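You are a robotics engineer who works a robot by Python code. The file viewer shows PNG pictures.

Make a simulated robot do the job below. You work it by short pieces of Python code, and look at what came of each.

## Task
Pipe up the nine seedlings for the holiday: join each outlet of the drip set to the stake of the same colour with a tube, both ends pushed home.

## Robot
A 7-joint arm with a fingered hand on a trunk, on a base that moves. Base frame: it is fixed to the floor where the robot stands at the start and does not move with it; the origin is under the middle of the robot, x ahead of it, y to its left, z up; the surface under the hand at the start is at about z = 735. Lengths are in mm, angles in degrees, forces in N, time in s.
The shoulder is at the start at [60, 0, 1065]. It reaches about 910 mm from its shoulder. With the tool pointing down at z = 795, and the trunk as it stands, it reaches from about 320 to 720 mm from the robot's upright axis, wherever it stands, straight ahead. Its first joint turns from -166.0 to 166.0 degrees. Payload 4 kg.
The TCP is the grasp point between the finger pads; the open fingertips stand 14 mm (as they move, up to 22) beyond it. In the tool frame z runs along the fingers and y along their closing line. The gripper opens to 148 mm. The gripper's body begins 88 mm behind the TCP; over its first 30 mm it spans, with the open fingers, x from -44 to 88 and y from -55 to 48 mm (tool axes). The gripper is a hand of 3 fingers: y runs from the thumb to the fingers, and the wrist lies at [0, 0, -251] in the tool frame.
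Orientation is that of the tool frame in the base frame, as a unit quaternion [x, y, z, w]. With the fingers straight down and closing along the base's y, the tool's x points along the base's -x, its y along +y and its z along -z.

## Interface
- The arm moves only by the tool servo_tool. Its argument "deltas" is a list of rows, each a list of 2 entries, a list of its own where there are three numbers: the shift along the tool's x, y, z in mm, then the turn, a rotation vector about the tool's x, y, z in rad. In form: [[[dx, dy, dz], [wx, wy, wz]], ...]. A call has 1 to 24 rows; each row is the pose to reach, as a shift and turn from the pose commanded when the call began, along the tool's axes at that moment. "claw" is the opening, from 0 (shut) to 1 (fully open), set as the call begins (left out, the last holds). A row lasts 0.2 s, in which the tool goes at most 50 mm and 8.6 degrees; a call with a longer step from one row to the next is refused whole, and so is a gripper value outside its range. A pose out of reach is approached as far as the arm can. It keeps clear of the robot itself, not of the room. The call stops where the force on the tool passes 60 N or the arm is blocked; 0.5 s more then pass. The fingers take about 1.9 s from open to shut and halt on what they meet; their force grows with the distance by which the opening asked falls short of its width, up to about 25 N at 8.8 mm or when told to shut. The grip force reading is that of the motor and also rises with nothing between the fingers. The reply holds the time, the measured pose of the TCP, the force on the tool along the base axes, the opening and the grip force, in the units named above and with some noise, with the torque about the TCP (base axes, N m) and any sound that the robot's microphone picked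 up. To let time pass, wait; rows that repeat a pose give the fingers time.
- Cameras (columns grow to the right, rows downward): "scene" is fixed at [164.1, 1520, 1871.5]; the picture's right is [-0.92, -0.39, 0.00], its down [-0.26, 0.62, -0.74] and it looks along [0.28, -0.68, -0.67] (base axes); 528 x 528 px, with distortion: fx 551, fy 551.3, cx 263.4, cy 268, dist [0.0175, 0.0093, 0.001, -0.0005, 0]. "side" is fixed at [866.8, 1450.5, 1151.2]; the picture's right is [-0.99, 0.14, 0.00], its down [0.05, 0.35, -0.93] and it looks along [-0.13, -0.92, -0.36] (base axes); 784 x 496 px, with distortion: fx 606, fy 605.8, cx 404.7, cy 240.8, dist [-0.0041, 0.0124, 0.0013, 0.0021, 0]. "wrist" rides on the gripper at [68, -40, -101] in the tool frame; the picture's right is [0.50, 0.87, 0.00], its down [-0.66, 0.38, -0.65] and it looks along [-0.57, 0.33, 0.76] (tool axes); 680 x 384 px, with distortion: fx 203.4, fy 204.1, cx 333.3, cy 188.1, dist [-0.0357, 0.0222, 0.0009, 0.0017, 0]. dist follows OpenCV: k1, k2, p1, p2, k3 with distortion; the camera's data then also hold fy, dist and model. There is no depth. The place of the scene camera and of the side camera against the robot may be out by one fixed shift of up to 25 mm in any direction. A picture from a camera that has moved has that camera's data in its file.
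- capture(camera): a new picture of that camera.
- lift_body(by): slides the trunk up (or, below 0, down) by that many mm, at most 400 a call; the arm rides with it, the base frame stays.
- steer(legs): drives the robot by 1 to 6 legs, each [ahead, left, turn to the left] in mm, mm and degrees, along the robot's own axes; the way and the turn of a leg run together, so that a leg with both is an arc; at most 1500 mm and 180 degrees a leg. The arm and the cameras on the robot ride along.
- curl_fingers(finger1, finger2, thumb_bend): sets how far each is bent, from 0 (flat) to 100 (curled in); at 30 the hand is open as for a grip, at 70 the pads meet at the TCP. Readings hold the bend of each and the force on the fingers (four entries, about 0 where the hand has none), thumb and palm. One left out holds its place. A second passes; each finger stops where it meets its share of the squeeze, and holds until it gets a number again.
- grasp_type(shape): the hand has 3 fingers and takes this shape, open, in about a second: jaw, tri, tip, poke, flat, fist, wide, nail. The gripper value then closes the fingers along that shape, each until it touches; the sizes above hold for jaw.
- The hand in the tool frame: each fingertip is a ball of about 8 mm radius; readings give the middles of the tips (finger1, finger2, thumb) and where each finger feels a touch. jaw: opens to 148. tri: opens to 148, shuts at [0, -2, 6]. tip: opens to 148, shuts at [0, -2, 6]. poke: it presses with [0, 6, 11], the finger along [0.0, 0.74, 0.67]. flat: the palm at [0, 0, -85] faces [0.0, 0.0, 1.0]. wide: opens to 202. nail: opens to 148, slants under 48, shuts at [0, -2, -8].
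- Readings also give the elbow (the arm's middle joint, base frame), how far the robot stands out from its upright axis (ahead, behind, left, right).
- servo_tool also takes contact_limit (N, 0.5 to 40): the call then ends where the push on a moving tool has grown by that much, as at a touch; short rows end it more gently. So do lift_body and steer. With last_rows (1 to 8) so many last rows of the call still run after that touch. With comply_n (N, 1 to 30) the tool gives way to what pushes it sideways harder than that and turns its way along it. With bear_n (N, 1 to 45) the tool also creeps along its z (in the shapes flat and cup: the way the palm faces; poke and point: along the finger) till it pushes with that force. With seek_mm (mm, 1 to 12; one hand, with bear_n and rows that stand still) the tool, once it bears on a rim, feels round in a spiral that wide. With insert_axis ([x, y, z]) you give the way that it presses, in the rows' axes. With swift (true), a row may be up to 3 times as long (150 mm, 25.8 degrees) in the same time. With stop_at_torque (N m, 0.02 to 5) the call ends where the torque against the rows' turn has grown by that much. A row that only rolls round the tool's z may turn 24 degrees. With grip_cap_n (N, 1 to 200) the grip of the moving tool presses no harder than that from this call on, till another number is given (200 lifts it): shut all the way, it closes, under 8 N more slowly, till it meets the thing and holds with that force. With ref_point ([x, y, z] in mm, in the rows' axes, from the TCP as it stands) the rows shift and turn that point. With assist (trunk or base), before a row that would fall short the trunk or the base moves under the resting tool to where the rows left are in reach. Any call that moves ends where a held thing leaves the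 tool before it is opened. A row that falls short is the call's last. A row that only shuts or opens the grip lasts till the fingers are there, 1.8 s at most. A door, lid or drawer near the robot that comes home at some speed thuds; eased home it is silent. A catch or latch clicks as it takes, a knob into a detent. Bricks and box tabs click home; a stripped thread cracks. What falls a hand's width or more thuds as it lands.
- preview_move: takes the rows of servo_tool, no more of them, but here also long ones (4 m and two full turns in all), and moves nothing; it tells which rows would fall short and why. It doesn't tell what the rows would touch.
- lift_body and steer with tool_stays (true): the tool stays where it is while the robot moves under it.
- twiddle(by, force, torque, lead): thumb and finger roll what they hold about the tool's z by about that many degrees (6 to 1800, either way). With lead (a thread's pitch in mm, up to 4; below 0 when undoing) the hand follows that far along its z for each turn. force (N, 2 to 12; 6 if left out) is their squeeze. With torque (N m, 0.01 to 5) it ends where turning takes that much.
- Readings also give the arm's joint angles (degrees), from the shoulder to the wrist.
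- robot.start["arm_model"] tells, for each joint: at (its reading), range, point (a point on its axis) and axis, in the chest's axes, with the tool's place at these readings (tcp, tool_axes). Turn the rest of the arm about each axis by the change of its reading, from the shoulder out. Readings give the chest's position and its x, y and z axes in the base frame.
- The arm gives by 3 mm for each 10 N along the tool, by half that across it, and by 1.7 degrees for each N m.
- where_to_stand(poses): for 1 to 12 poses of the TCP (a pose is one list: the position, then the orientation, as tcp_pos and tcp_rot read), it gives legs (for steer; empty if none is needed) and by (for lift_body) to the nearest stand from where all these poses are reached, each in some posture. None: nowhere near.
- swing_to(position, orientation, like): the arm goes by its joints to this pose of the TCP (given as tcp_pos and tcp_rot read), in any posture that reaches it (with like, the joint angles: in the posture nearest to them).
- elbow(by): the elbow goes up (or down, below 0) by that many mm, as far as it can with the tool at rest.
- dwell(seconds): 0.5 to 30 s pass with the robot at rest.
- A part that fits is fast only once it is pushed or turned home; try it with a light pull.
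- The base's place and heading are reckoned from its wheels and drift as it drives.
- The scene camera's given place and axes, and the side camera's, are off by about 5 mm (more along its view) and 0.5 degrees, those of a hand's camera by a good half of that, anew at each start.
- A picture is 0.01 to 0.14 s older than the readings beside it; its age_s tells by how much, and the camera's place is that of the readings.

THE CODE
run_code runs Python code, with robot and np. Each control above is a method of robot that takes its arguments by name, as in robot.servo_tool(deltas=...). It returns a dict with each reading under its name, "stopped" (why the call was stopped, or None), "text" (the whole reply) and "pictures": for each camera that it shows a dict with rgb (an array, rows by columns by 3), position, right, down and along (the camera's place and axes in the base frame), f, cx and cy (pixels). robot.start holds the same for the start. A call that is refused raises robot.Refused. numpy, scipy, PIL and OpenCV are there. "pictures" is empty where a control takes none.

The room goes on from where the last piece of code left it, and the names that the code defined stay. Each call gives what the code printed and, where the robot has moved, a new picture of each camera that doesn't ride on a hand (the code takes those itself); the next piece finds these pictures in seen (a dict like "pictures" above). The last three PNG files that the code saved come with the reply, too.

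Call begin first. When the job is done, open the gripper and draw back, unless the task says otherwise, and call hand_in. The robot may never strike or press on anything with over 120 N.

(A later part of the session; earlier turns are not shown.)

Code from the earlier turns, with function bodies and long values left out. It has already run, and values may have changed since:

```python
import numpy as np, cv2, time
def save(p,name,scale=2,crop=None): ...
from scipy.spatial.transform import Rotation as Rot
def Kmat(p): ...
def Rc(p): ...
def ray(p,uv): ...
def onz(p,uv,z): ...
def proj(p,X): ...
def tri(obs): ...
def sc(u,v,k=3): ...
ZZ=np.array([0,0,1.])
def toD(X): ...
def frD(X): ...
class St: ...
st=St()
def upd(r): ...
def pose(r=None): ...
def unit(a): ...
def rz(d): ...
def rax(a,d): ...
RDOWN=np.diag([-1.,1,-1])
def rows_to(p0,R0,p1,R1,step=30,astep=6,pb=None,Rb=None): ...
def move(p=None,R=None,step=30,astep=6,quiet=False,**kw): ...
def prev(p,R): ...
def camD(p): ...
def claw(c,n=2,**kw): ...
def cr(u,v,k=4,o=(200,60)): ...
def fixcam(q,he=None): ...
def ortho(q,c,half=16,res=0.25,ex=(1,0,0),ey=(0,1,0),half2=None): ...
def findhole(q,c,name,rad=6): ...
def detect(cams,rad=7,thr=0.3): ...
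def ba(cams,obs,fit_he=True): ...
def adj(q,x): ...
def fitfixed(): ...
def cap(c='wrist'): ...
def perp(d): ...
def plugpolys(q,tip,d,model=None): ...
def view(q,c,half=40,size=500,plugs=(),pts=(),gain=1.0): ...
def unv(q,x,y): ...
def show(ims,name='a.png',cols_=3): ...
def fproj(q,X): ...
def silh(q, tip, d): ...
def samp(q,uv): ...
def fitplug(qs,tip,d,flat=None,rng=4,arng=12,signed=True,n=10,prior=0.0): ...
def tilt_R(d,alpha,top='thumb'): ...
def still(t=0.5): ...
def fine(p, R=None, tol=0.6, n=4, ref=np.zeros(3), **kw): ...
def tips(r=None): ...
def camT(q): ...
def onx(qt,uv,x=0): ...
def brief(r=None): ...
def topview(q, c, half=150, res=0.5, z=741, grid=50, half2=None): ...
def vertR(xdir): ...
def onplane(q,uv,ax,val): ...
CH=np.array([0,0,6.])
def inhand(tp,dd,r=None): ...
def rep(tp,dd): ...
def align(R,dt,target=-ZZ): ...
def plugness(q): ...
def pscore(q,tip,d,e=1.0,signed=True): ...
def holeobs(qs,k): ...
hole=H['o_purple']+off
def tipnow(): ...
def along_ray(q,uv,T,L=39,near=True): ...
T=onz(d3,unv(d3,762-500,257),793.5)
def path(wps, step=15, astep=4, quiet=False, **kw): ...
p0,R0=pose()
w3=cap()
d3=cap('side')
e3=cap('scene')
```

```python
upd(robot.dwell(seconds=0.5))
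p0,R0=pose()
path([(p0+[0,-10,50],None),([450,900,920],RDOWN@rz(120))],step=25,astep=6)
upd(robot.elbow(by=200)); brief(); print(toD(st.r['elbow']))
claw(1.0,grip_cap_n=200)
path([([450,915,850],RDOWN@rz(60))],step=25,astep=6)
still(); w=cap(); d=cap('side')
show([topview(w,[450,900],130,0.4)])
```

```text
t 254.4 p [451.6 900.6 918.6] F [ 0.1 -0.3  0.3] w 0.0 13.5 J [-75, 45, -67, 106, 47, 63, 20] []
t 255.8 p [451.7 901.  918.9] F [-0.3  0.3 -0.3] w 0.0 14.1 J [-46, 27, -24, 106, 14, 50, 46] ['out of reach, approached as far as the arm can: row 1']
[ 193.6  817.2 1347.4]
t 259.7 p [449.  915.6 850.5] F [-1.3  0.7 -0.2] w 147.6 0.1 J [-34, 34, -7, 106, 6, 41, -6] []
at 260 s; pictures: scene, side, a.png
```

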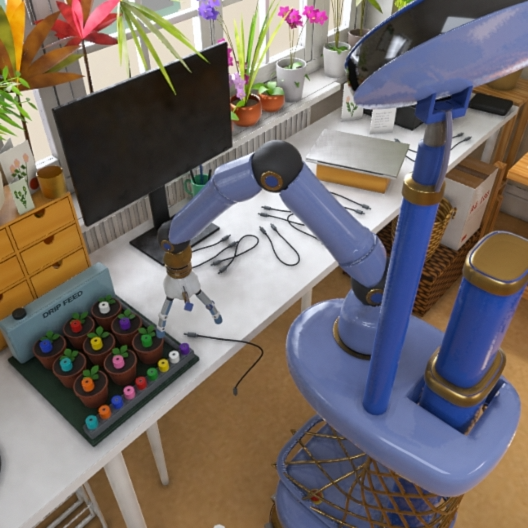

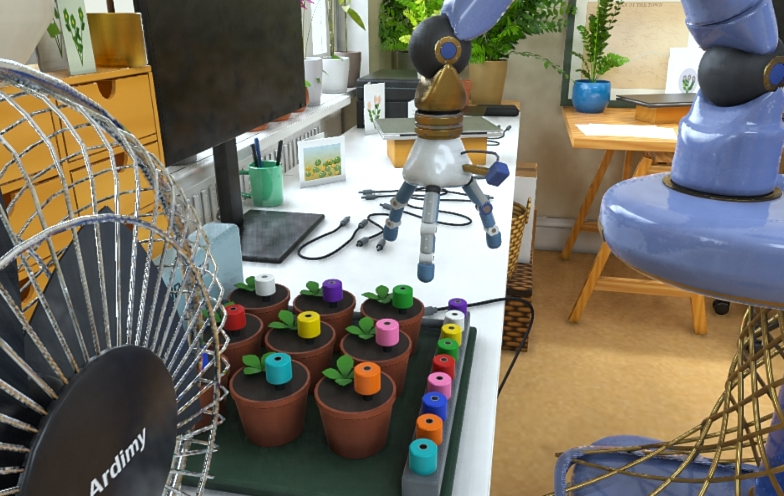

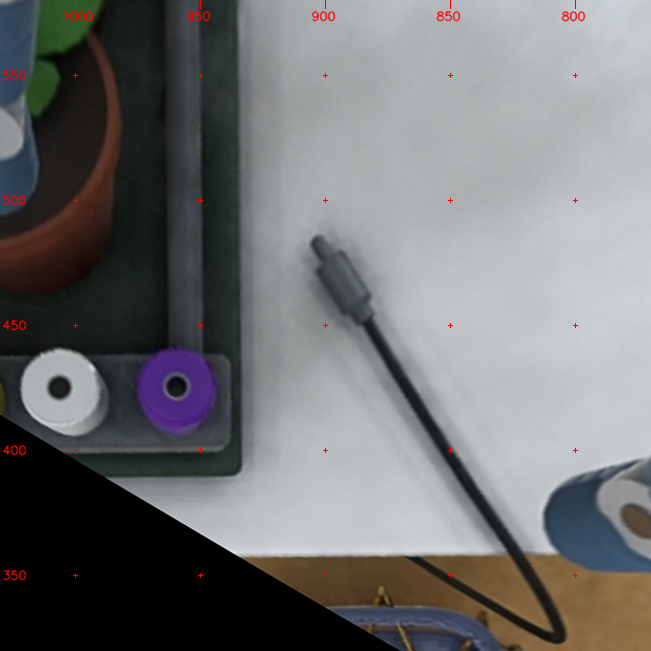

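```python
NREF=np.array([0,-3.5,0])
def nailgrab(tp,dd,R,s=22,op=0.19,look=True):
    c=tp-dd*s; c[2]=741
    upd(robot.grasp_type(shape='nail')); claw(op)
    if not path([(c+ZZ*70-R@NREF,R),(c+ZZ*22-R@NREF,R)],step=20,astep=6,quiet=True): return False
    fine(c+ZZ*8,R,ref=NREF,tol=0.8)
    p0,R0=pose()
    rows=rows_to(p0,R0,p0-ZZ*20,R0,step=2)
    r=upd(robot.servo_tool(deltas=rows,contact_limit=2.5)); print('touch z %.1f'%pose()[0][2],r.get('touch'))
    if pose()[0][2]>737: print('too high'); return False
    r=claw(0.0,n=6,grip_cap_n=5,bear_n=3)
    p0,R0=pose(); move(p0+ZZ*15,R0,step=8,quiet=True)
    r=claw(0.0,n=3,grip_cap_n=9); print('w',r['gripper_width'],r['fingertips'],r['finger forces'],r.get('touch'))
    return r['gripper_width']>8
tp,dd,s_=fitplug([w],[486,904,742],[0.83,0.55,0],flat=742);print(tp,dd.round(3).tolist(),s_)
R=vertR(-dd)
path([([450,890,900],R)],step=25,astep=6)
ok=nailgrab(tp,dd,R,s=23,op=0.17); print(ok)
still(); w=cap(); p0,_=pose(); show([view(w,p0,50,450,gain=1.3)])
```

```text
[484.3 904.8 742. ] [0.84, 0.543, 0.0] 3.878473577797962
t 263.9 p [450.5 886.6 899.2] F [-0.3  0.4 -1.1] w 147.6 0.1 J [-12, 27, 16, 108, -10, 46, -89] []
touch z 742.0 [None, [-38.4, 23.7, -7.2], None]
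too high
False
at 273 s; pictures: scene, side, a.png
```

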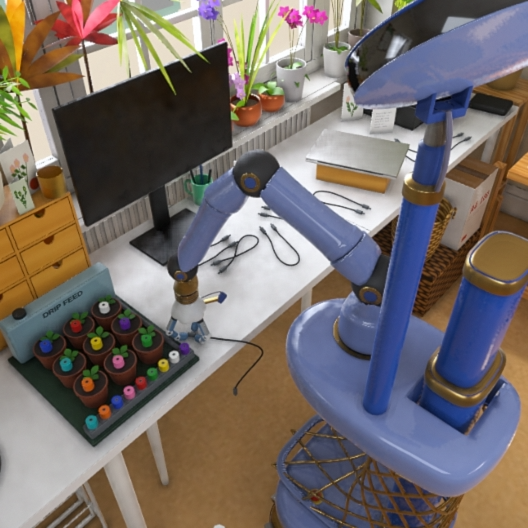

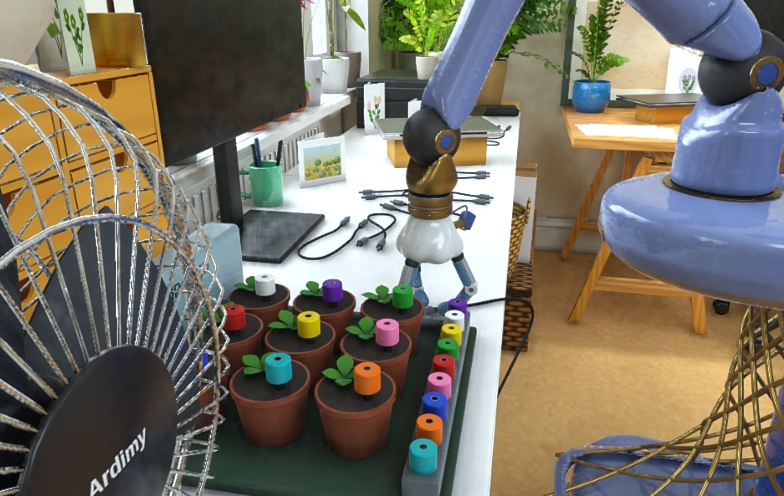

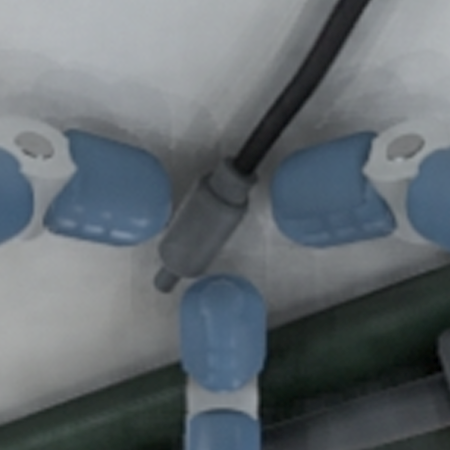

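```python
p0,R0=pose(); move(p0+ZZ*12,R0,quiet=True)
R=rz(-13)@vertR(-dd)
c=tp-dd*25; c[2]=741
move(c+ZZ*14-R@NREF,R,quiet=True); fine(c+ZZ*8,R,ref=NREF)
p0,R0=pose()
r=upd(robot.servo_tool(deltas=rows_to(p0,R0,p0-ZZ*20,R0,step=2),contact_limit=2.5)); print('touch z %.1f'%pose()[0][2],r.get('touch'))
still(); w=cap(); p0,_=pose(); ims=[view(w,p0,50,450,gain=1.3)]
if p0[2]<736.5:
    r=claw(0.0,n=6,grip_cap_n=5,bear_n=3)
    p0,R0=pose(); move(p0+ZZ*12+[4,0,0],R0,step=8,quiet=True)
    r=claw(0.0,n=3,grip_cap_n=9); print('w',r['gripper_width'],r['fingertips'],r['finger forces'],r.get('touch'))
    still(); w=cap(); p0,_=pose(); ims+=[view(w,p0,50,450,gain=1.3)]
show(ims)
```

```text
touch z 736.2 None
w 15.3 [[12.6, 5.9, -9.8], [-12.0, 7.2, -9.1], [0.3, -15.7, -8.7]] [3.4, 7.2, 0.1, 0.1, 9.2, 0.1] [[9.9, -0.7, -6.8], [-8.7, 3.2, -7.0], [0.9, -12.3, -8.4]]
at 285 s; pictures: scene, side, a.png
```

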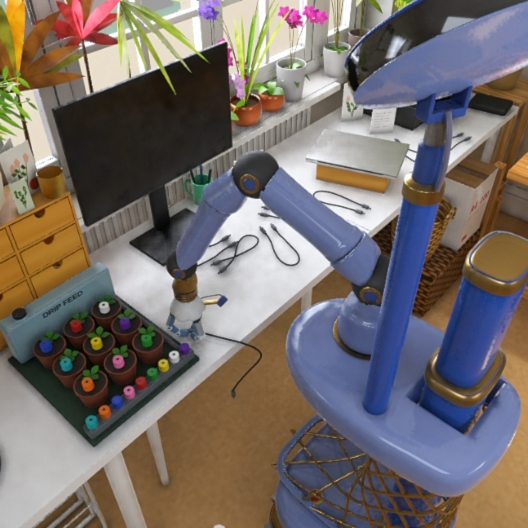

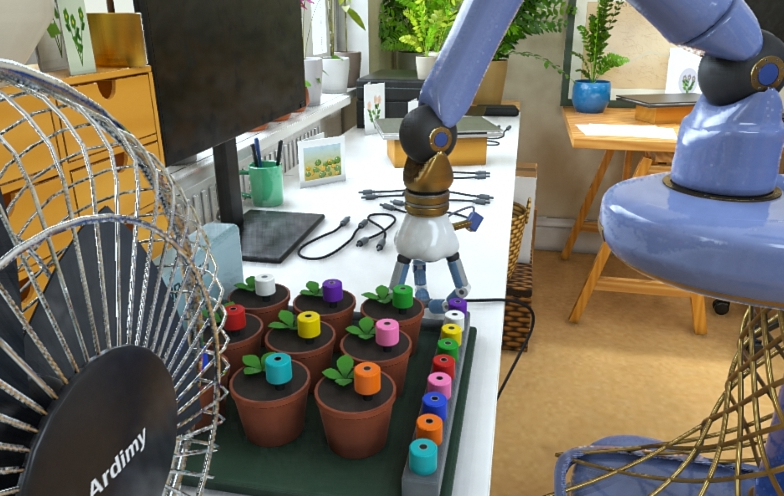

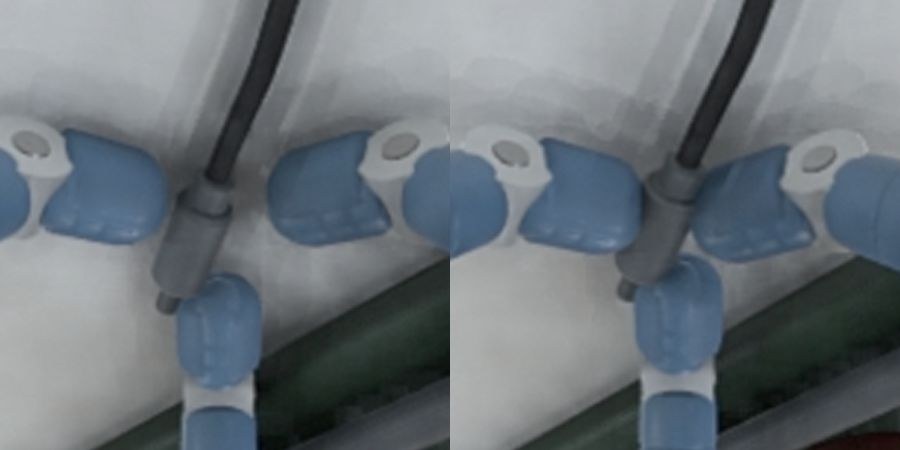

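```python
def g(): print('w',st.r['gripper_width'],st.r['fingertips'],st.r['finger forces'][:2],st.r['finger forces'][4])
p0,R0=pose()
ok=path([(p0+[10,-25,10],None),([540,840,770],None),([580,830,790],None)],step=10); g()
if ok: ok=path([([570,800,900],rz(-20)@R0),([540,780,1000],rz(-70)@R0)],step=14,astep=4); g()
```

```text
t 288.4 p [578.3 828.8 792.2] F [ 0.4 -0.2 -0.2] w 14.8 8.9 J [-6, 52, 12, 84, -13, 46, -87] ['touch: [[11.3, 0.0, -6.8], [-7.9, 2.5, -8.4], [1.6, -11.7, -8.1]]']
w 14.8 [[11.9, 5.8, -8.8], [-12.0, 7.2, -9.1], [0.3, -15.7, -8.7]] [3.5, 6.2] 8.7
t 293.3 p [541.4 780.7 999.8] F [ 0.3  0.2 -0.9] w 14.9 8.9 J [-10, 27, 0, 88, 0, 66, -30] ['touch: [[11.2, -1.0, -8.2], [-7.9, 2.6, -7.9], [0.9, -10.7, -7.8]]']
w 14.9 [[12.0, 5.1, -10.0], [-10.7, 6.5, -8.7], [-0.3, -16.1, -9.0]] [3.6, 6.1] 8.8
at 293 s; pictures: scene, side
```

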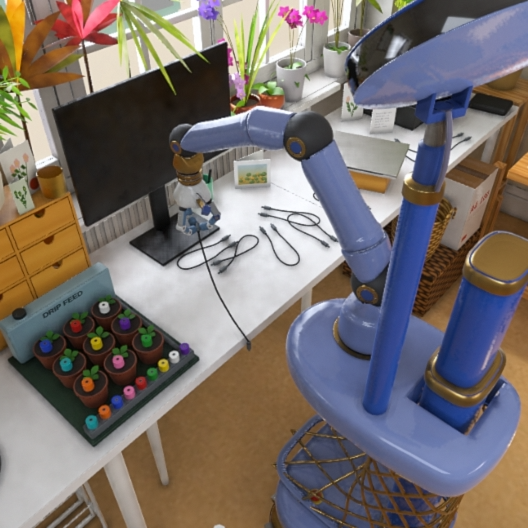

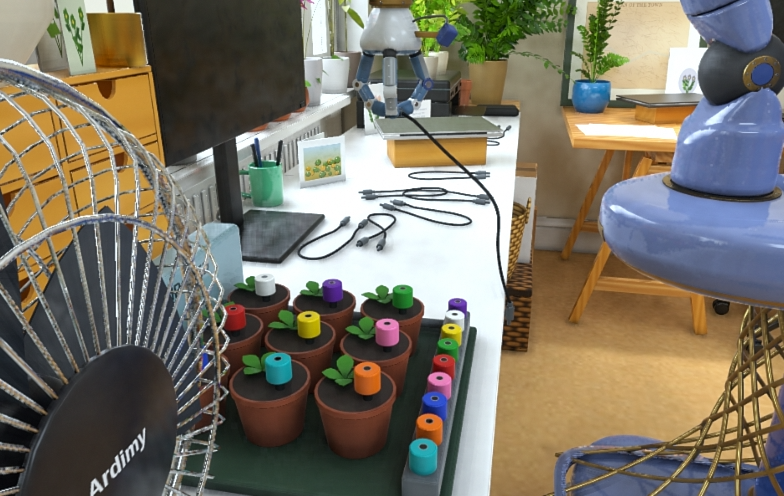

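```python
p1,R1=pose()
ok=path([([540,770,1060],rz(-85)@R0),([520,760,1110],rz(-120)@R0)],step=12,astep=3); g()
still(1.0); d1=cap('side'); e1=cap('scene')
Rf=vertR([1,0,0])
if ok: ok=path([([470,780,1110],rz(-160)@R0),([440,790,1100],Rf)],step=12,astep=3); g()
still(1.0); d2=cap('side'); e2=cap('scene')
show([view(d1,[480,780,900],220,400),view(e1,[480,780,900],220,400),view(d2,[480,780,900],220,400),view(e2,[480,780,900],220,400)],cols_=4)
```

```text
t 299.7 p [ 520.1  761.5 1109. ] F [0.1 1.  0. ] w 14.4 8.5 J [-14, 19, -9, 79, 3, 82, 16] ['touch: [[11.0, -1.1, -7.2], [-7.7, 2.0, -8.3], [1.3, -11.0, -7.2]]']
w 14.4 [[12.0, 5.1, -10.0], [-12.6, 6.3, -8.7], [-0.3, -16.1, -9.0]] [4.3, 6.7] 9.2
t 308.4 p [ 440.5  789.6 1099.5] F [-0.7 -0.4 -0.1] w 14.2 9.1 J [-26, 7, -14, 98, 2, 75, 102] ['touch: [[10.5, -1.6, -6.0], [-8.8, 2.1, -7.4], [2.2, -11.1, -5.8]]']
w 14.2 [[11.9, 5.0, -8.3], [-12.6, 6.3, -8.7], [-0.3, -16.1, -9.0]] [4.1, 7.0] 9.2
at 310 s; pictures: scene, side, a.png
```

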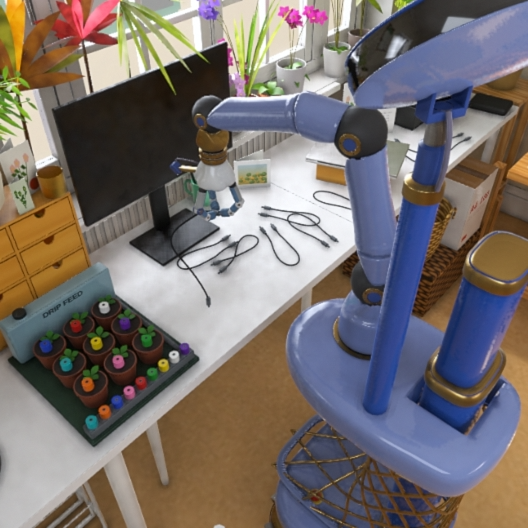

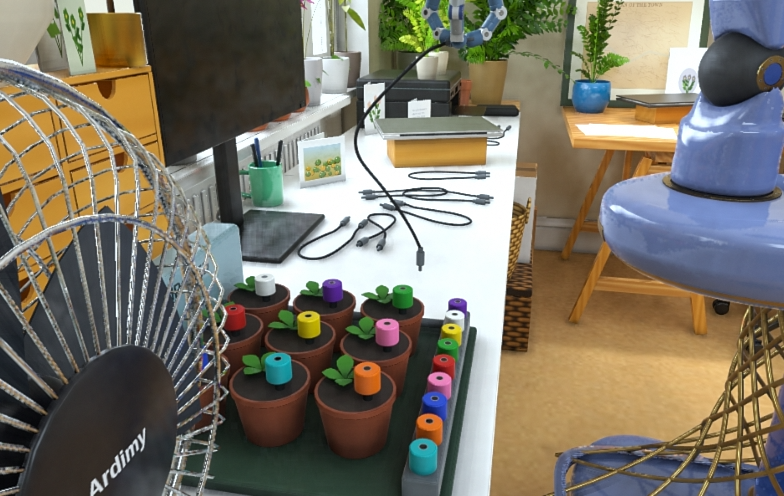

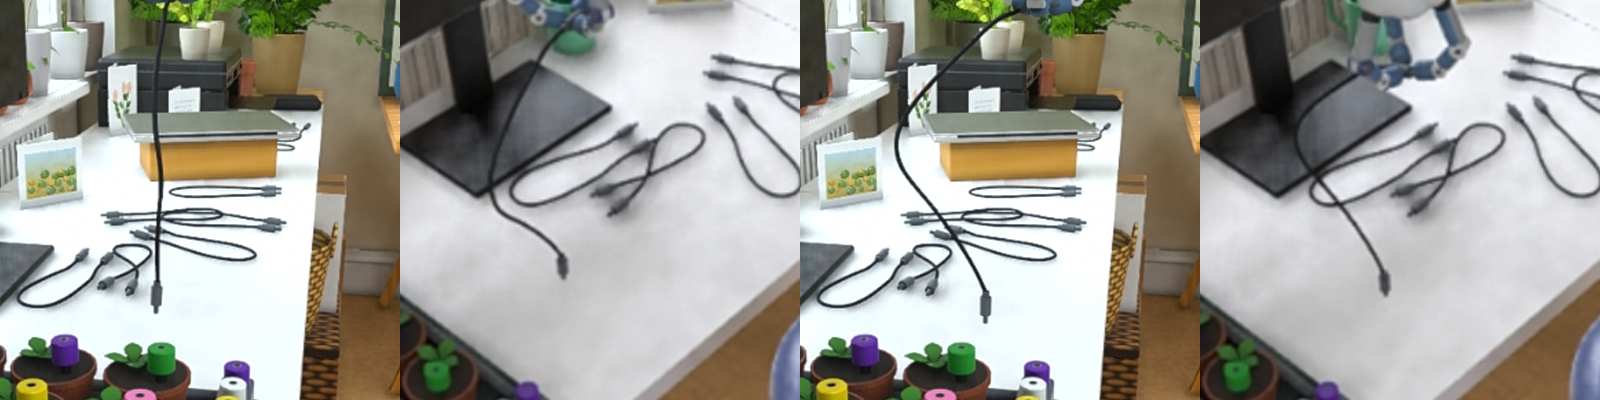

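```python
def base():
    x,y,h=st.r['robot x, y, heading']; b=toD([x,y,0]); return b[0],b[1],h+18.7
def drive(u,v,hd=0,**kw):
    bu,bv,h=base(); dl=rz(-h)@np.array([u-bu,v-bv,0])
    if abs(hd-h)>1.5: legs=[[float(dl[0]),float(dl[1]),0],[0,0,float(hd-h)]]
    else: legs=[[float(dl[0]),float(dl[1]),0]]
    r=upd(robot.steer(legs=legs,**kw)); print('base',np.round(base(),1),end=' '); brief()
    return not r['stopped']
drive(-95,790,tool_stays=True); g()
ok=path([([440,770,1040],None),([440,810,960],None),([430,835,880],None),([400,840,800],None)],step=12); g()
still(); d2=cap('side'); e2=cap('scene')
show([view(d2,[450,780,780],200,500),topview(e2,[480,760],200,0.8)[:500,:500]],cols_=4)
```

```text
base [-93.5 791.2   0.6] t 312.7 p [ 442.   791.2 1099.3] F [-0.1 -0.9  0.1] w 14.2 9.0 J [-15, 21, -22, 80, 8, 81, 84] ['touch: [[10.4, 0.0, -6.1], [-8.8, 1.4, -7.5], [1.5, -10.3, -5.5]]']
w 14.2 [[11.9, 5.0, -8.3], [-12.6, 6.3, -8.7], [-0.3, -16.1, -9.0]] [4.3, 6.6] 9.3
t 319.5 p [401.2 839.9 800.2] F [-0.4 -0.6 -0.8] w 14.2 8.6 J [-17, 39, -14, 110, 17, 32, 82] ['touch: [[10.2, 0.3, -4.4], [-8.6, 1.3, -7.7], [2.5, -10.5, -5.7]]']
w 14.2 [[11.3, 4.2, -10.0], [-12.6, 6.3, -8.7], [-0.3, -16.1, -9.0]] [4.6, 6.5] 9.0
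at 320 s; pictures: scene, side, a.png
```

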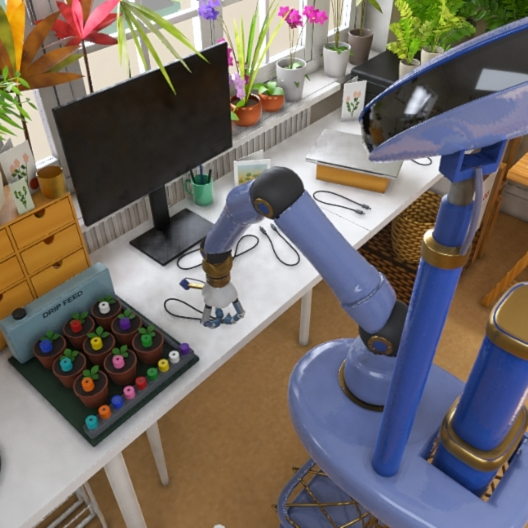

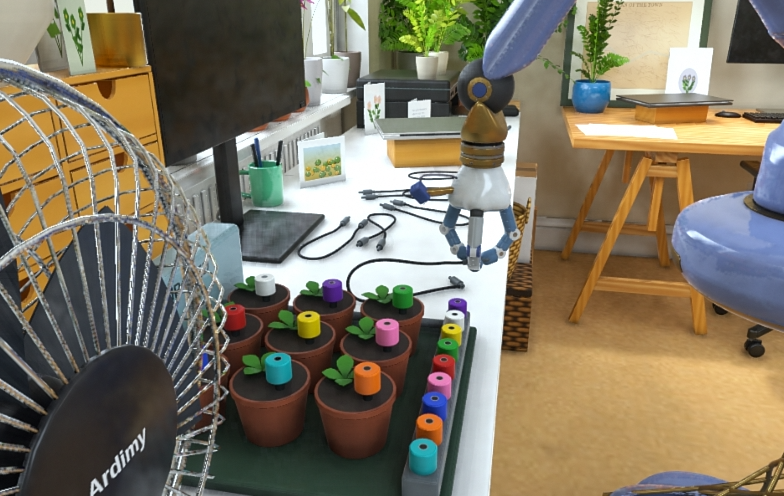

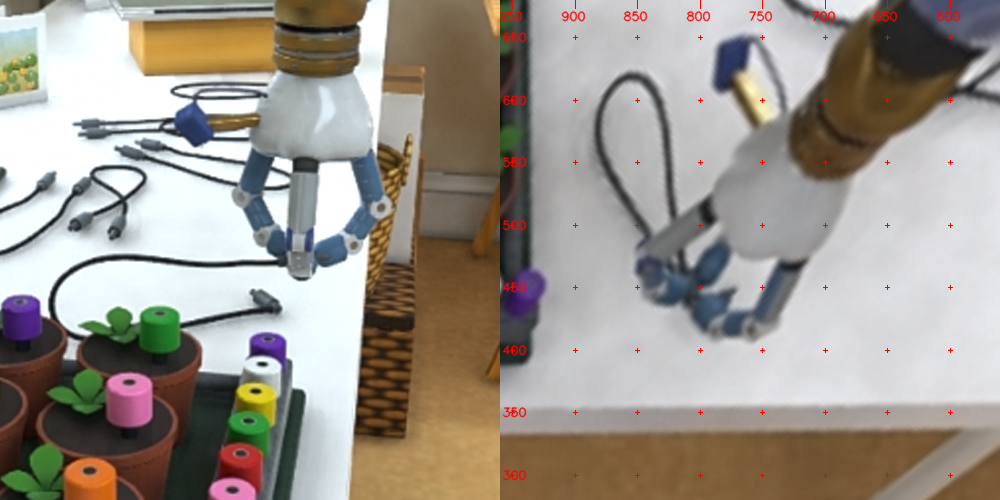

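```python
ok=path([([410,760,770],None),([400,700,755],None),([330,690,748],None)],step=10); g()
still(); d2=cap('side'); e2=cap('scene'); w=cap()
show([view(d2,[420,760,760],200,500),topview(e2,[440,760],200,0.8)[:500,:500],topview(w,[440,760],200,0.8)[:500,:500]],cols_=4)
```

```text
t 325.3 p [330.7 689.3 746.9] F [ 0.7 -0.1 -0.5] w 15.0 9.6 J [9, 41, -8, 122, 19, 18, 57] ['touch: [[10.3, -0.9, -4.7], [-9.5, 1.5, -7.9], [0.9, -11.5, -7.5]]']
w 15.0 [[11.9, 5.2, -9.6], [-10.7, 6.0, -9.4], [-0.3, -16.1, -9.0]] [4.8, 6.7] 9.7
at 326 s; pictures: scene, side, a.png
```

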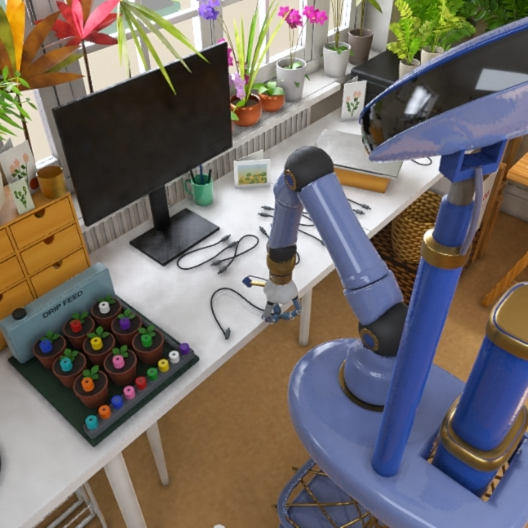

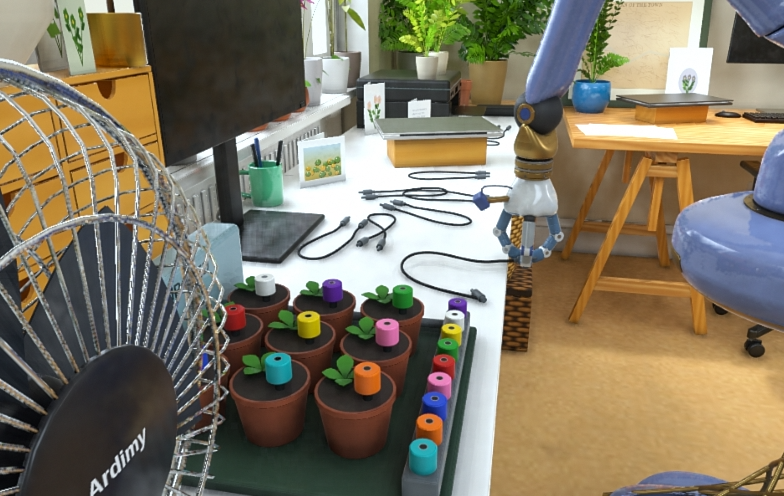

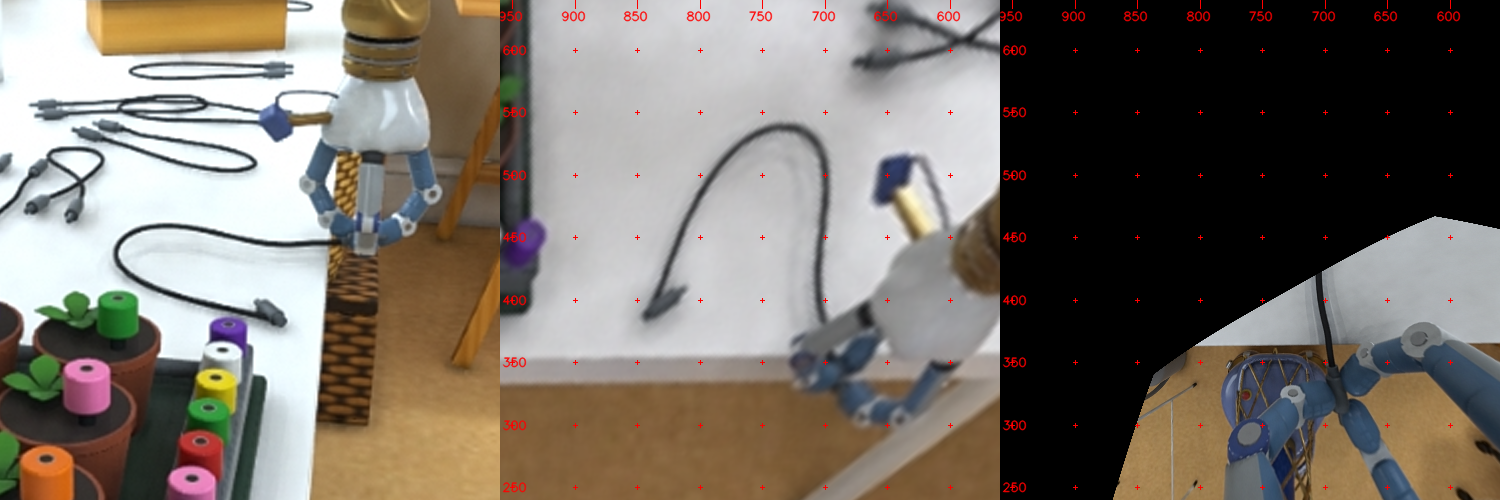

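```python
ok=path([([380,720,755],rz(-45)@Rf),([330,680,748],rz(-45)@Rf),([275,670,742],rz(-8)@Rf)],step=8,astep=3); g()
still(); d2=cap('side'); e2=cap('scene'); w=cap()
show([view(d2,[400,720,760],200,500),topview(e2,[440,720],200,0.8)[:500,:500],view(w,pose()[0],50,500)],cols_=4)
```

```text
t 334.1 p [274.3 668.5 743.1] F [ 1.   1.1 -1.3] w 14.7 8.9 J [16, 39, -7, 131, 22, 11, 55] ['touch: [[9.6, 0.1, -3.5], [-8.5, 1.7, -7.8], [1.2, -10.9, -6.8]]']
w 14.7 [[12.2, 5.5, -9.5], [-10.7, 6.0, -9.4], [-0.3, -16.1, -9.0]] [4.6, 6.4] 9.3
at 335 s; pictures: scene, side, a.png
```

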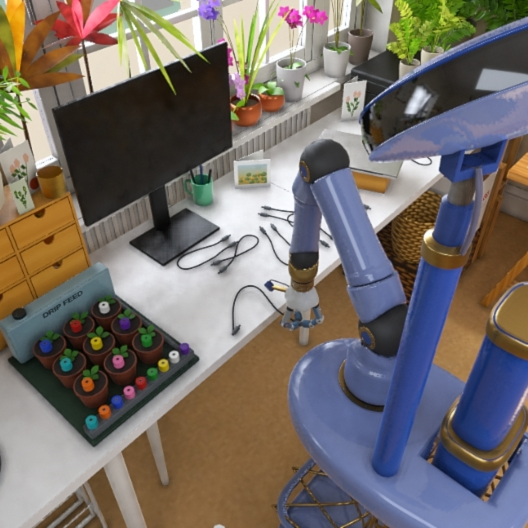

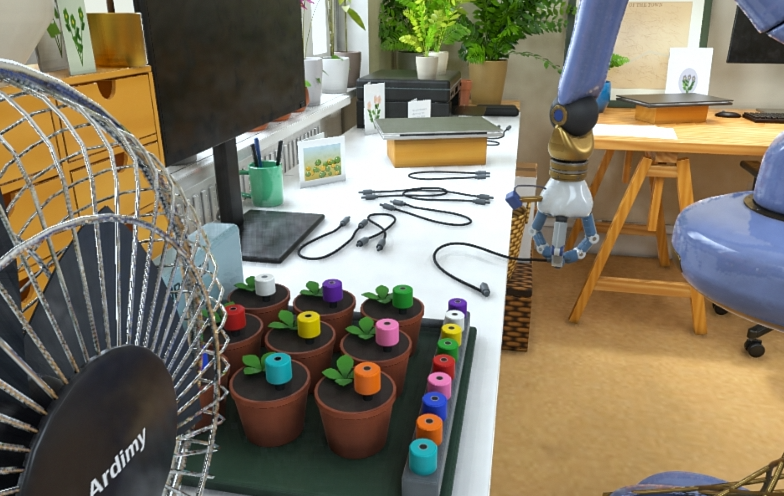

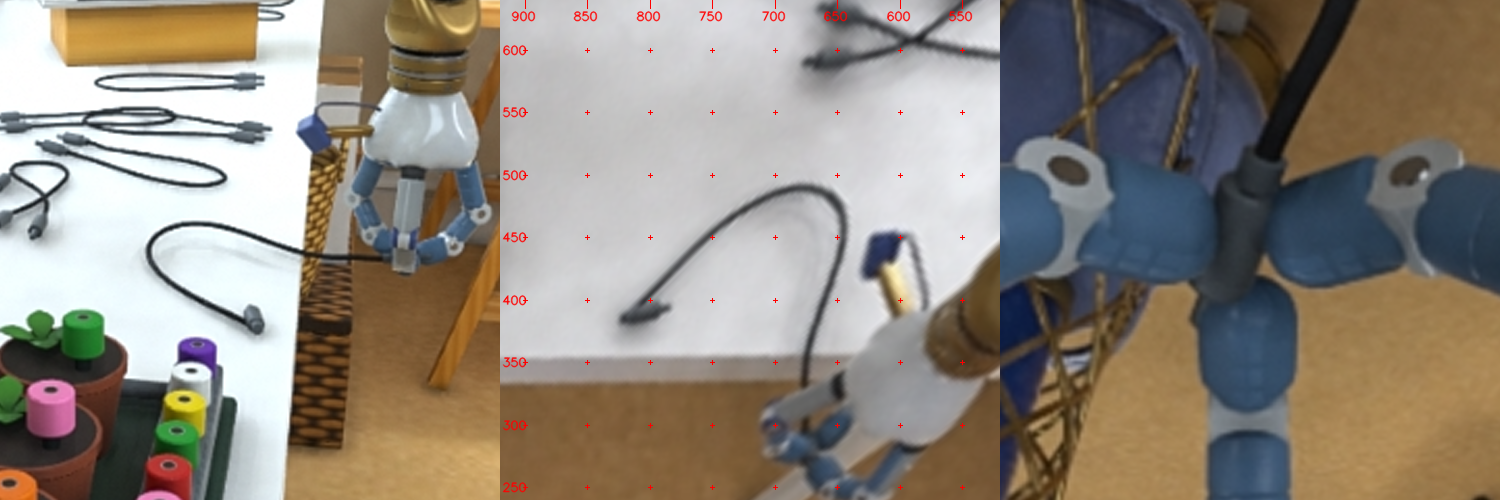

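```python
ok=path([([302,675,738],rz(-3)@Rf),([302,675,731],rz(-3)@Rf)],step=6,astep=3); g()
claw(0.13,n=3); still(); g(); d1=cap('side')
claw(0.28,n=3); still(); d2=cap('side')
show([view(d1,[370,700,740],140,500),view(d2,[370,700,740],140,500)],cols_=4)
```

```text
t 336.4 p [302.5 675.4 731.9] F [-1.  -0.   0.1] w 14.8 9.3 J [14, 42, -6, 126, 21, 12, 54] ['touch: [[9.7, -0.5, -5.3], [-9.7, 1.5, -8.0], [1.3, -10.6, -6.7]]']
w 14.8 [[12.2, 5.5, -9.5], [-10.7, 6.0, -9.4], [-0.3, -16.1, -9.0]] [4.8, 6.2] 9.1
w 18.5 [[14.8, 9.0, -7.7], [-15.5, 8.1, -8.7], [-0.3, -18.1, -8.0]] [0.1, 0.1] 0.0
at 340 s; pictures: scene, side, a.png
```

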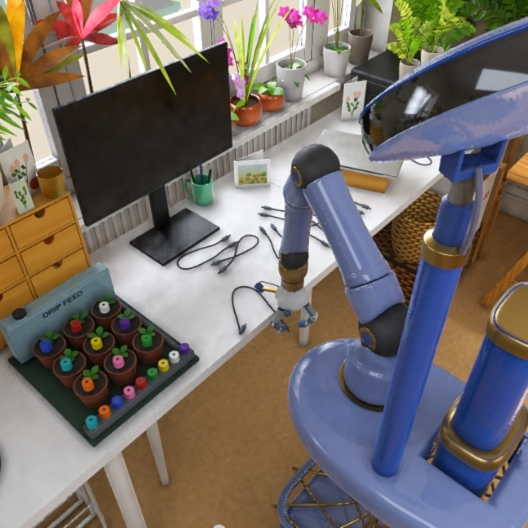

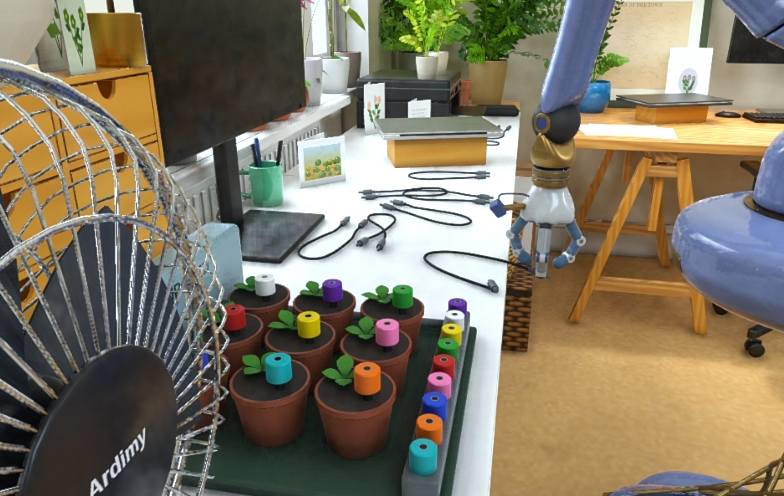

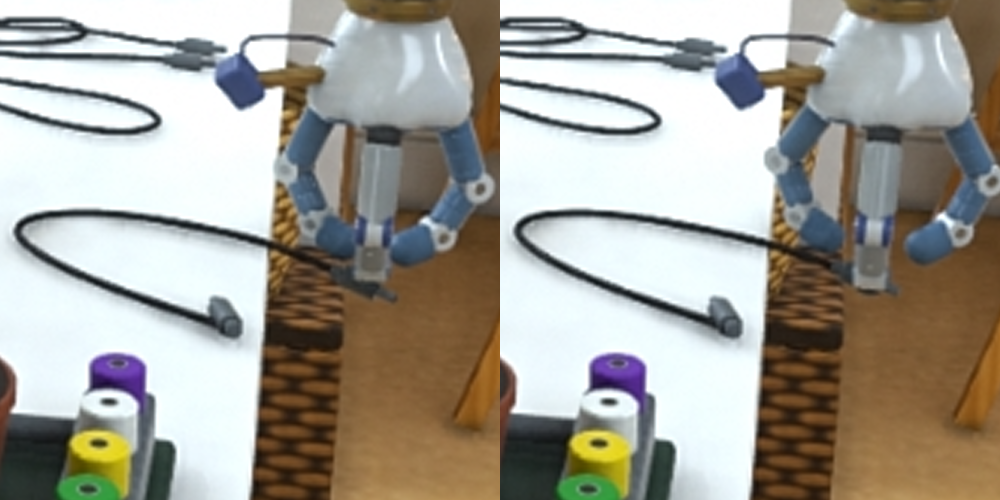

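```python
p0,R0=pose()
path([(p0+[0,0,55],None)],quiet=True)
upd(robot.grasp_type(shape='jaw'))
path([([310,675,790],rz(-60)@Rf)],step=20,astep=6,quiet=True)
still(); w1=cap(); d1=cap('side'); e1=cap('scene')
show([view(w1,[305,680,722],60,500),view(d1,[305,680,722],60,500),topview(e1,[400,720],200,0.8)[:500,:500]],cols_=4)
```

```text
at 345 s; pictures: scene, side, a.png
```

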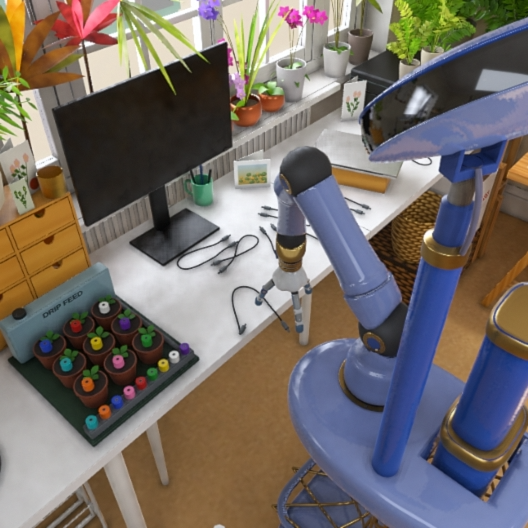

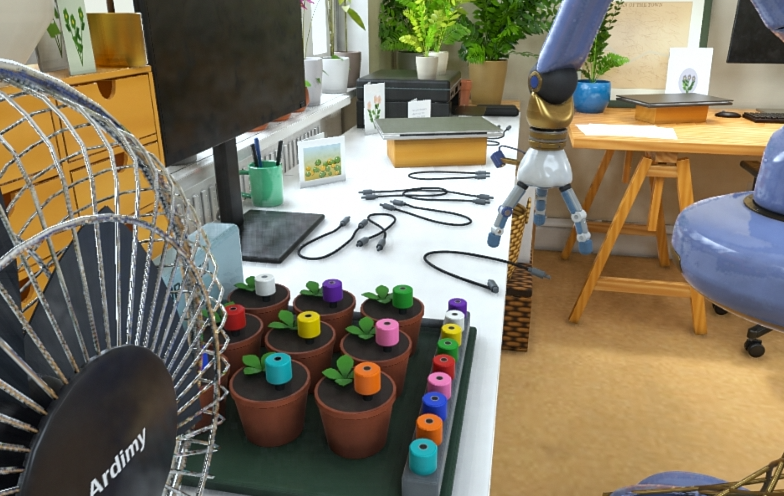

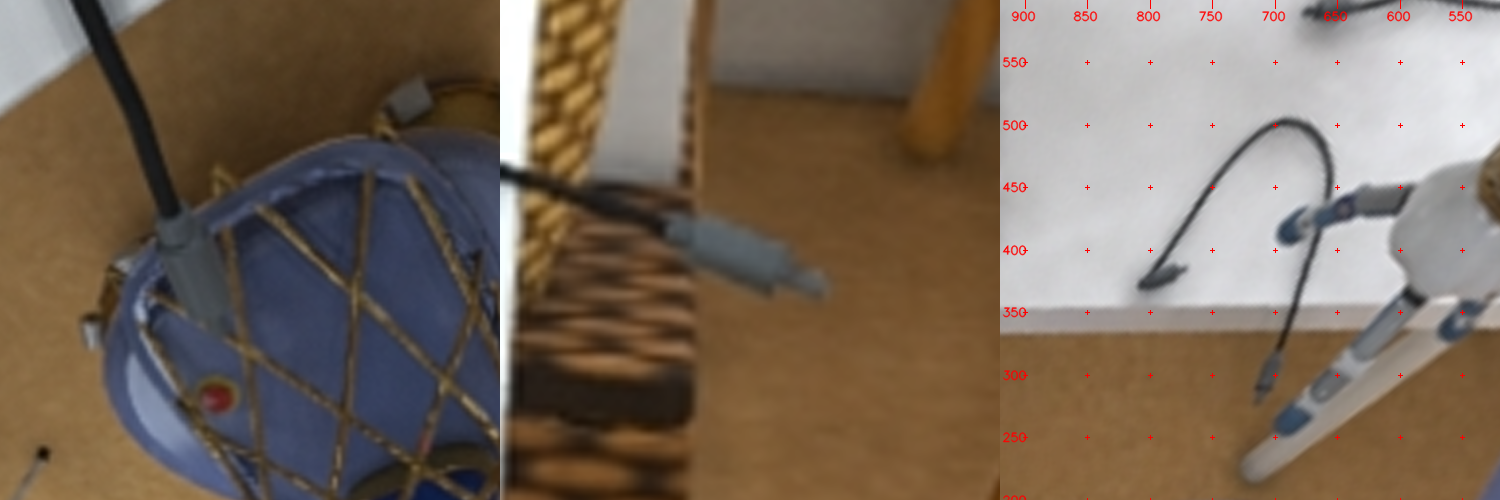

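```python
T,e=tri([(w1,unv(w1,218,330)),(d1,unv(d1,328,289))]);print(T,e)
C,e=tri([(w1,unv(w1,172,218)),(d1,unv(d1,165,226))]);print(C,e,np.linalg.norm(T-C))
tp,dd,s_=fitplug([w1,d1],T,unit(T-C),signed=False,rng=2,arng=6,prior=0.03);print(tp,dd.round(3).tolist(),s_)
EDGE=359.
# finger model (jaw shape): spheres in the tool frame
def handspheres(r=20.):
    S=[]
    dipr=r+11.5; pipr=53+(r-23)*0.5
    chain=[(r+2,5.,9.5),(dipr+2,-8.,10.),(dipr+1,-14.,10.5),((dipr+pipr)/2,-28,10.5),(pipr,-42.,13.),((pipr+42)/2,-64,12.5),(42,-86,13)]
    for a in(30,150,270):
        for (r0,z0,q0),(r1,z1,q1) in zip(chain[:-1],chain[1:]):
            for f in(0,.33,.66):
                rr_=r0+(r1-r0)*f; S.append([rr_*np.cos(np.radians(a)),rr_*np.sin(np.radians(a)),z0+(z1-z0)*f,q0+(q1-q0)*f])
    for a in range(0,360,30): S.append([32*np.cos(np.radians(a)),32*np.sin(np.radians(a)),-104,17])
    for z in(-140,-180,-220,-251): S.append([0,0,z,38])
    S.append([74,-43,-110,20])
    return np.array(S)
def deskclear(p,R,r=20.):
    S=handspheres(r); X=p+S[:,:3]@R.T
    du=np.maximum(EDGE-X[:,0],0); dz=np.maximum(np.maximum(X[:,2]-735,705-X[:,2]),0)
    dist=np.hypot(du,dz)-S[:,3]; i=np.argmin(dist); return dist[i],S[i]
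print('check old touch',deskclear(np.array([326.2,828.3,745.8]),tilt_R([-1,0,0],45),23), deskclear(np.array([443.,566,755.4]),tilt_R([0,-1,0],60),20.5))
for al in(35,40,45,50,55):
    R=tilt_R(dd,al); c=tp-dd*25
    print(al,'theta %.0f'%np.degrees(np.arccos(R[:,2]@dd)),deskclear(c-R@CH,R,20))
show([view(w1,tp-dd*19,35,400,[(tp,dd)]),view(d1,tp-dd*19,35,400,[(tp,dd)])])
```

```text
[288.1 699.1 721.4] [array([0.6, 0.9]), array([-0.6,  0.2])]
[324.9 688.6 730.4] [array([-0.4, -0.6]), array([ 0.3, -0.1])] 39.26231825412245
[288.7 698.4 722.3] [-0.947, 0.259, -0.191] 1.8694687185631513
check old touch (np.float64(1.6124594908639978), array([ 33.1,  19.1, -18.6,  10.5])) (np.float64(-1.3427857925750004), array([19.5, 11.2,  5. ,  9.5]))
35 theta 44 (np.float64(-2.2662570592085753), array([ 33.3,  19.2, -23.2,  10.5]))
40 theta 39 (np.float64(-5.645875816967705), array([ 35.9,  20.7, -28. ,  10.5]))
45 theta 34 (np.float64(-9.048443720361547), array([ 35.9,  20.7, -28. ,  10.5]))
50 theta 29 (np.float64(-11.325), array([ 38.8,  22.4, -32.6,  11.3]))
55 theta 24 (np.float64(-13.0), array([ 44.6,  25.7, -42. ,  13. ]))
at 345 s; pictures: a.png
```

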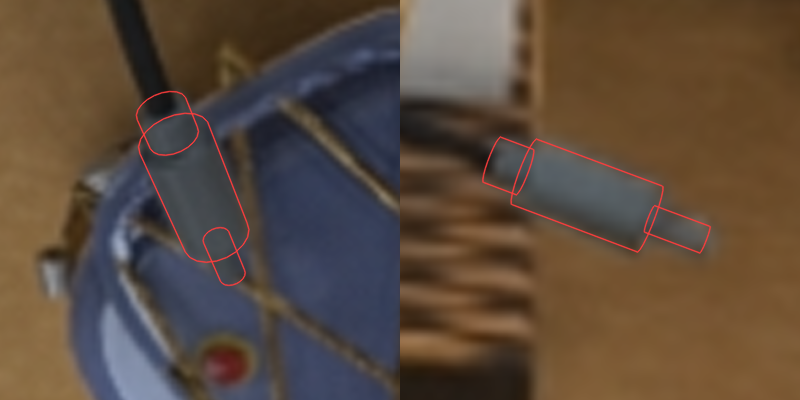

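```python
hd=rz(5)@unit([dd[0],dd[1],0]); R=tilt_R(hd,35); c=tp-dd*25+ZZ*1
print(deskclear(c-R@CH,R,19))
claw(0.16)
path([(c+[5,0,50]-R@CH,R),(c+[0,0,22]-R@CH,R)],step=15,astep=6,quiet=True)
still(); w2=cap(); d2=cap('side')
tp2,dd2,s_=fitplug([w2,d2],tp,dd,signed=False,rng=2,arng=6,prior=0.03);print(tp2,dd2.round(3).tolist(),s_)
print(fine(c+[0,0,16],R,ref=CH))
p0,R0=pose()
move(p0+[0,0,-16],R0,step=2,contact_limit=1.5)
print('centre err',pose()[0]+R@CH-c)
still(); w3=cap(); d3=cap('side')
show([view(w2,c,40,400,[(tp,dd)]),view(d2,c,50,400,[(tp,dd)]),view(w3,c,40,400,[(tp,dd)]),view(d3,c,50,400,[(tp,dd)])],cols_=4)
```

```text
(np.float64(-0.0975068527073244), array([ 35.3,  20.4, -28. ,  10.5]))
[288.  697.2 721.1] [-0.944, 0.205, -0.257] 2.0182931345407082
[-0.2 -0.7  0.2]
err 2.8 0.0 t 358.7 p [313.5 690.8 732.3] F [-0.3  1.2 -0.3] w 23.5 0.0 J [18, 60, 5, 89, -7, 66, 1] []
centre err [-2.2 -0.6 -0.7]
at 359 s; pictures: scene, side, a.png
```

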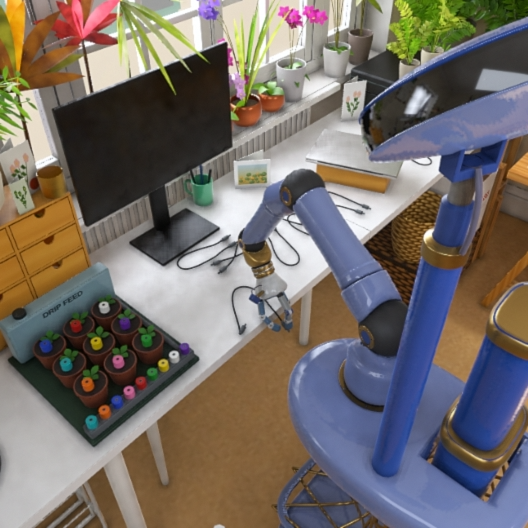

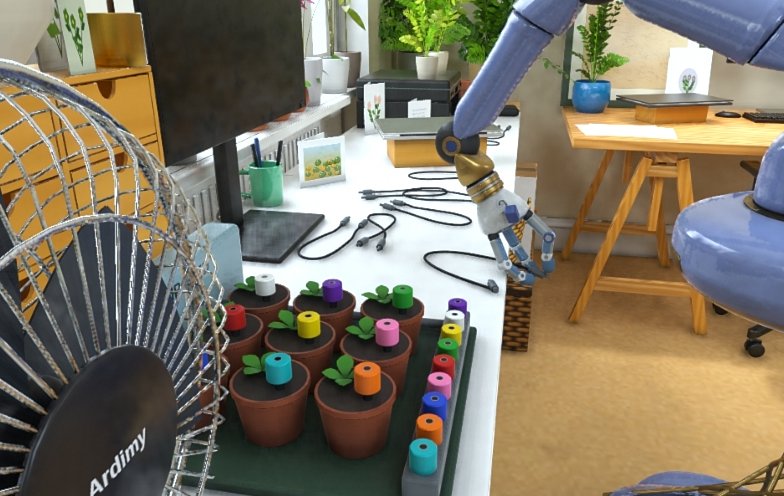

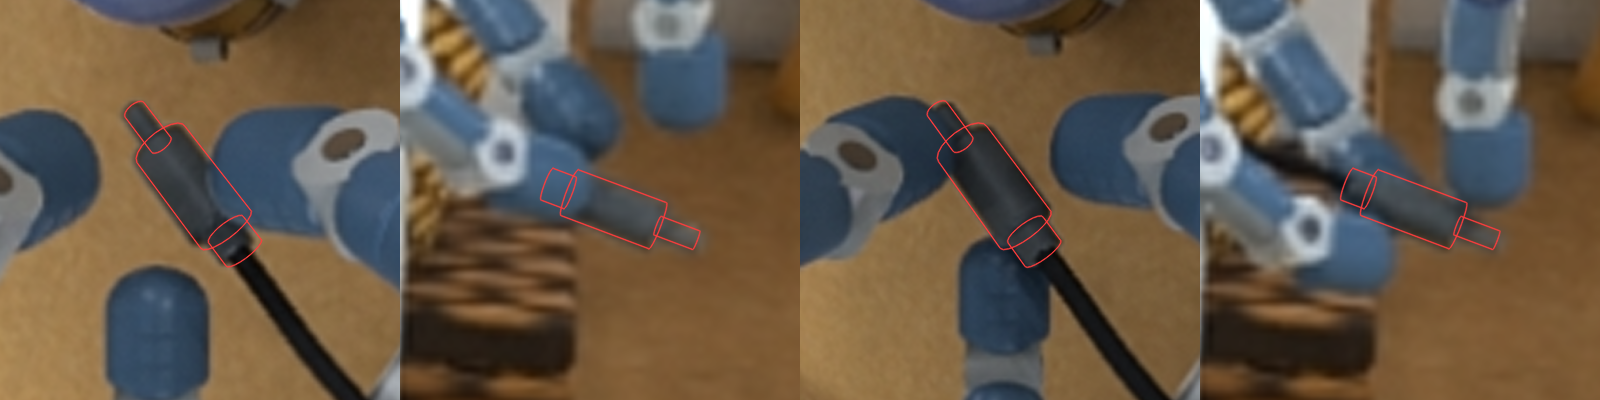

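```python
p0,R0=pose(); move(p0+[1.5,0,0],R0,quiet=True,contact_limit=1.5)
r=claw(0.0,n=6,grip_cap_n=5); g(); print(r.get('touch'))
still(); w2=cap(); d2=cap('side')
r=claw(0.0,n=4,grip_cap_n=14); g(); print(r.get('touch'))
still(); w3=cap(); d3=cap('side')
tp2,dd2,s_=fitplug([w3,d3],tp,unit(dd+[0,0,-0.2]),signed=False,rng=3,arng=12,prior=0.01);print(tp2,dd2.round(3).tolist(),s_); rep(tp2,dd2)
show([view(w2,c,35,400),view(d2,c,40,400),view(w3,c,35,400,[(tp2,dd2)]),view(d3,c,40,400,[(tp2,dd2)])],cols_=4)
```

```text
err 3.1 0.0 t 359.7 p [315.3 690.1 735.4] F [-1.4  0.3  1.1] w 23.5 0.1 J [18, 61, 5, 89, -7, 66, 1] ['touch: [[38.4, 29.4, -23.0], -, -]']
w 9.7 [[12.2, 6.1, 5.8], [-11.0, 5.2, 5.0], [0.0, -11.1, 4.3]] [5.1, 4.7] 2.7
[[6.8, 5.4, 4.7], [-5.5, 4.8, 5.0], [1.2, -6.1, 8.2]]
w 9.8 [[12.2, 6.1, 5.8], [-9.9, 5.9, 5.3], [0.1, -8.2, 3.7]] [13.8, 12.4] 8.0
[[7.6, 4.9, 4.6], [-4.0, 4.9, 5.3], [1.6, -5.4, 6.0]]
[291.4 699.9 716.6] [-0.778, 0.318, -0.542] 1.0230432603654789
tip in tool [ 5.2 -9.9 29.8] dir [0.17, -0.36, 0.92] theta 24 axis at z=6: [ 0.8 -0.5  6. ] s=26.0
at 364 s; pictures: scene, side, a.png
```

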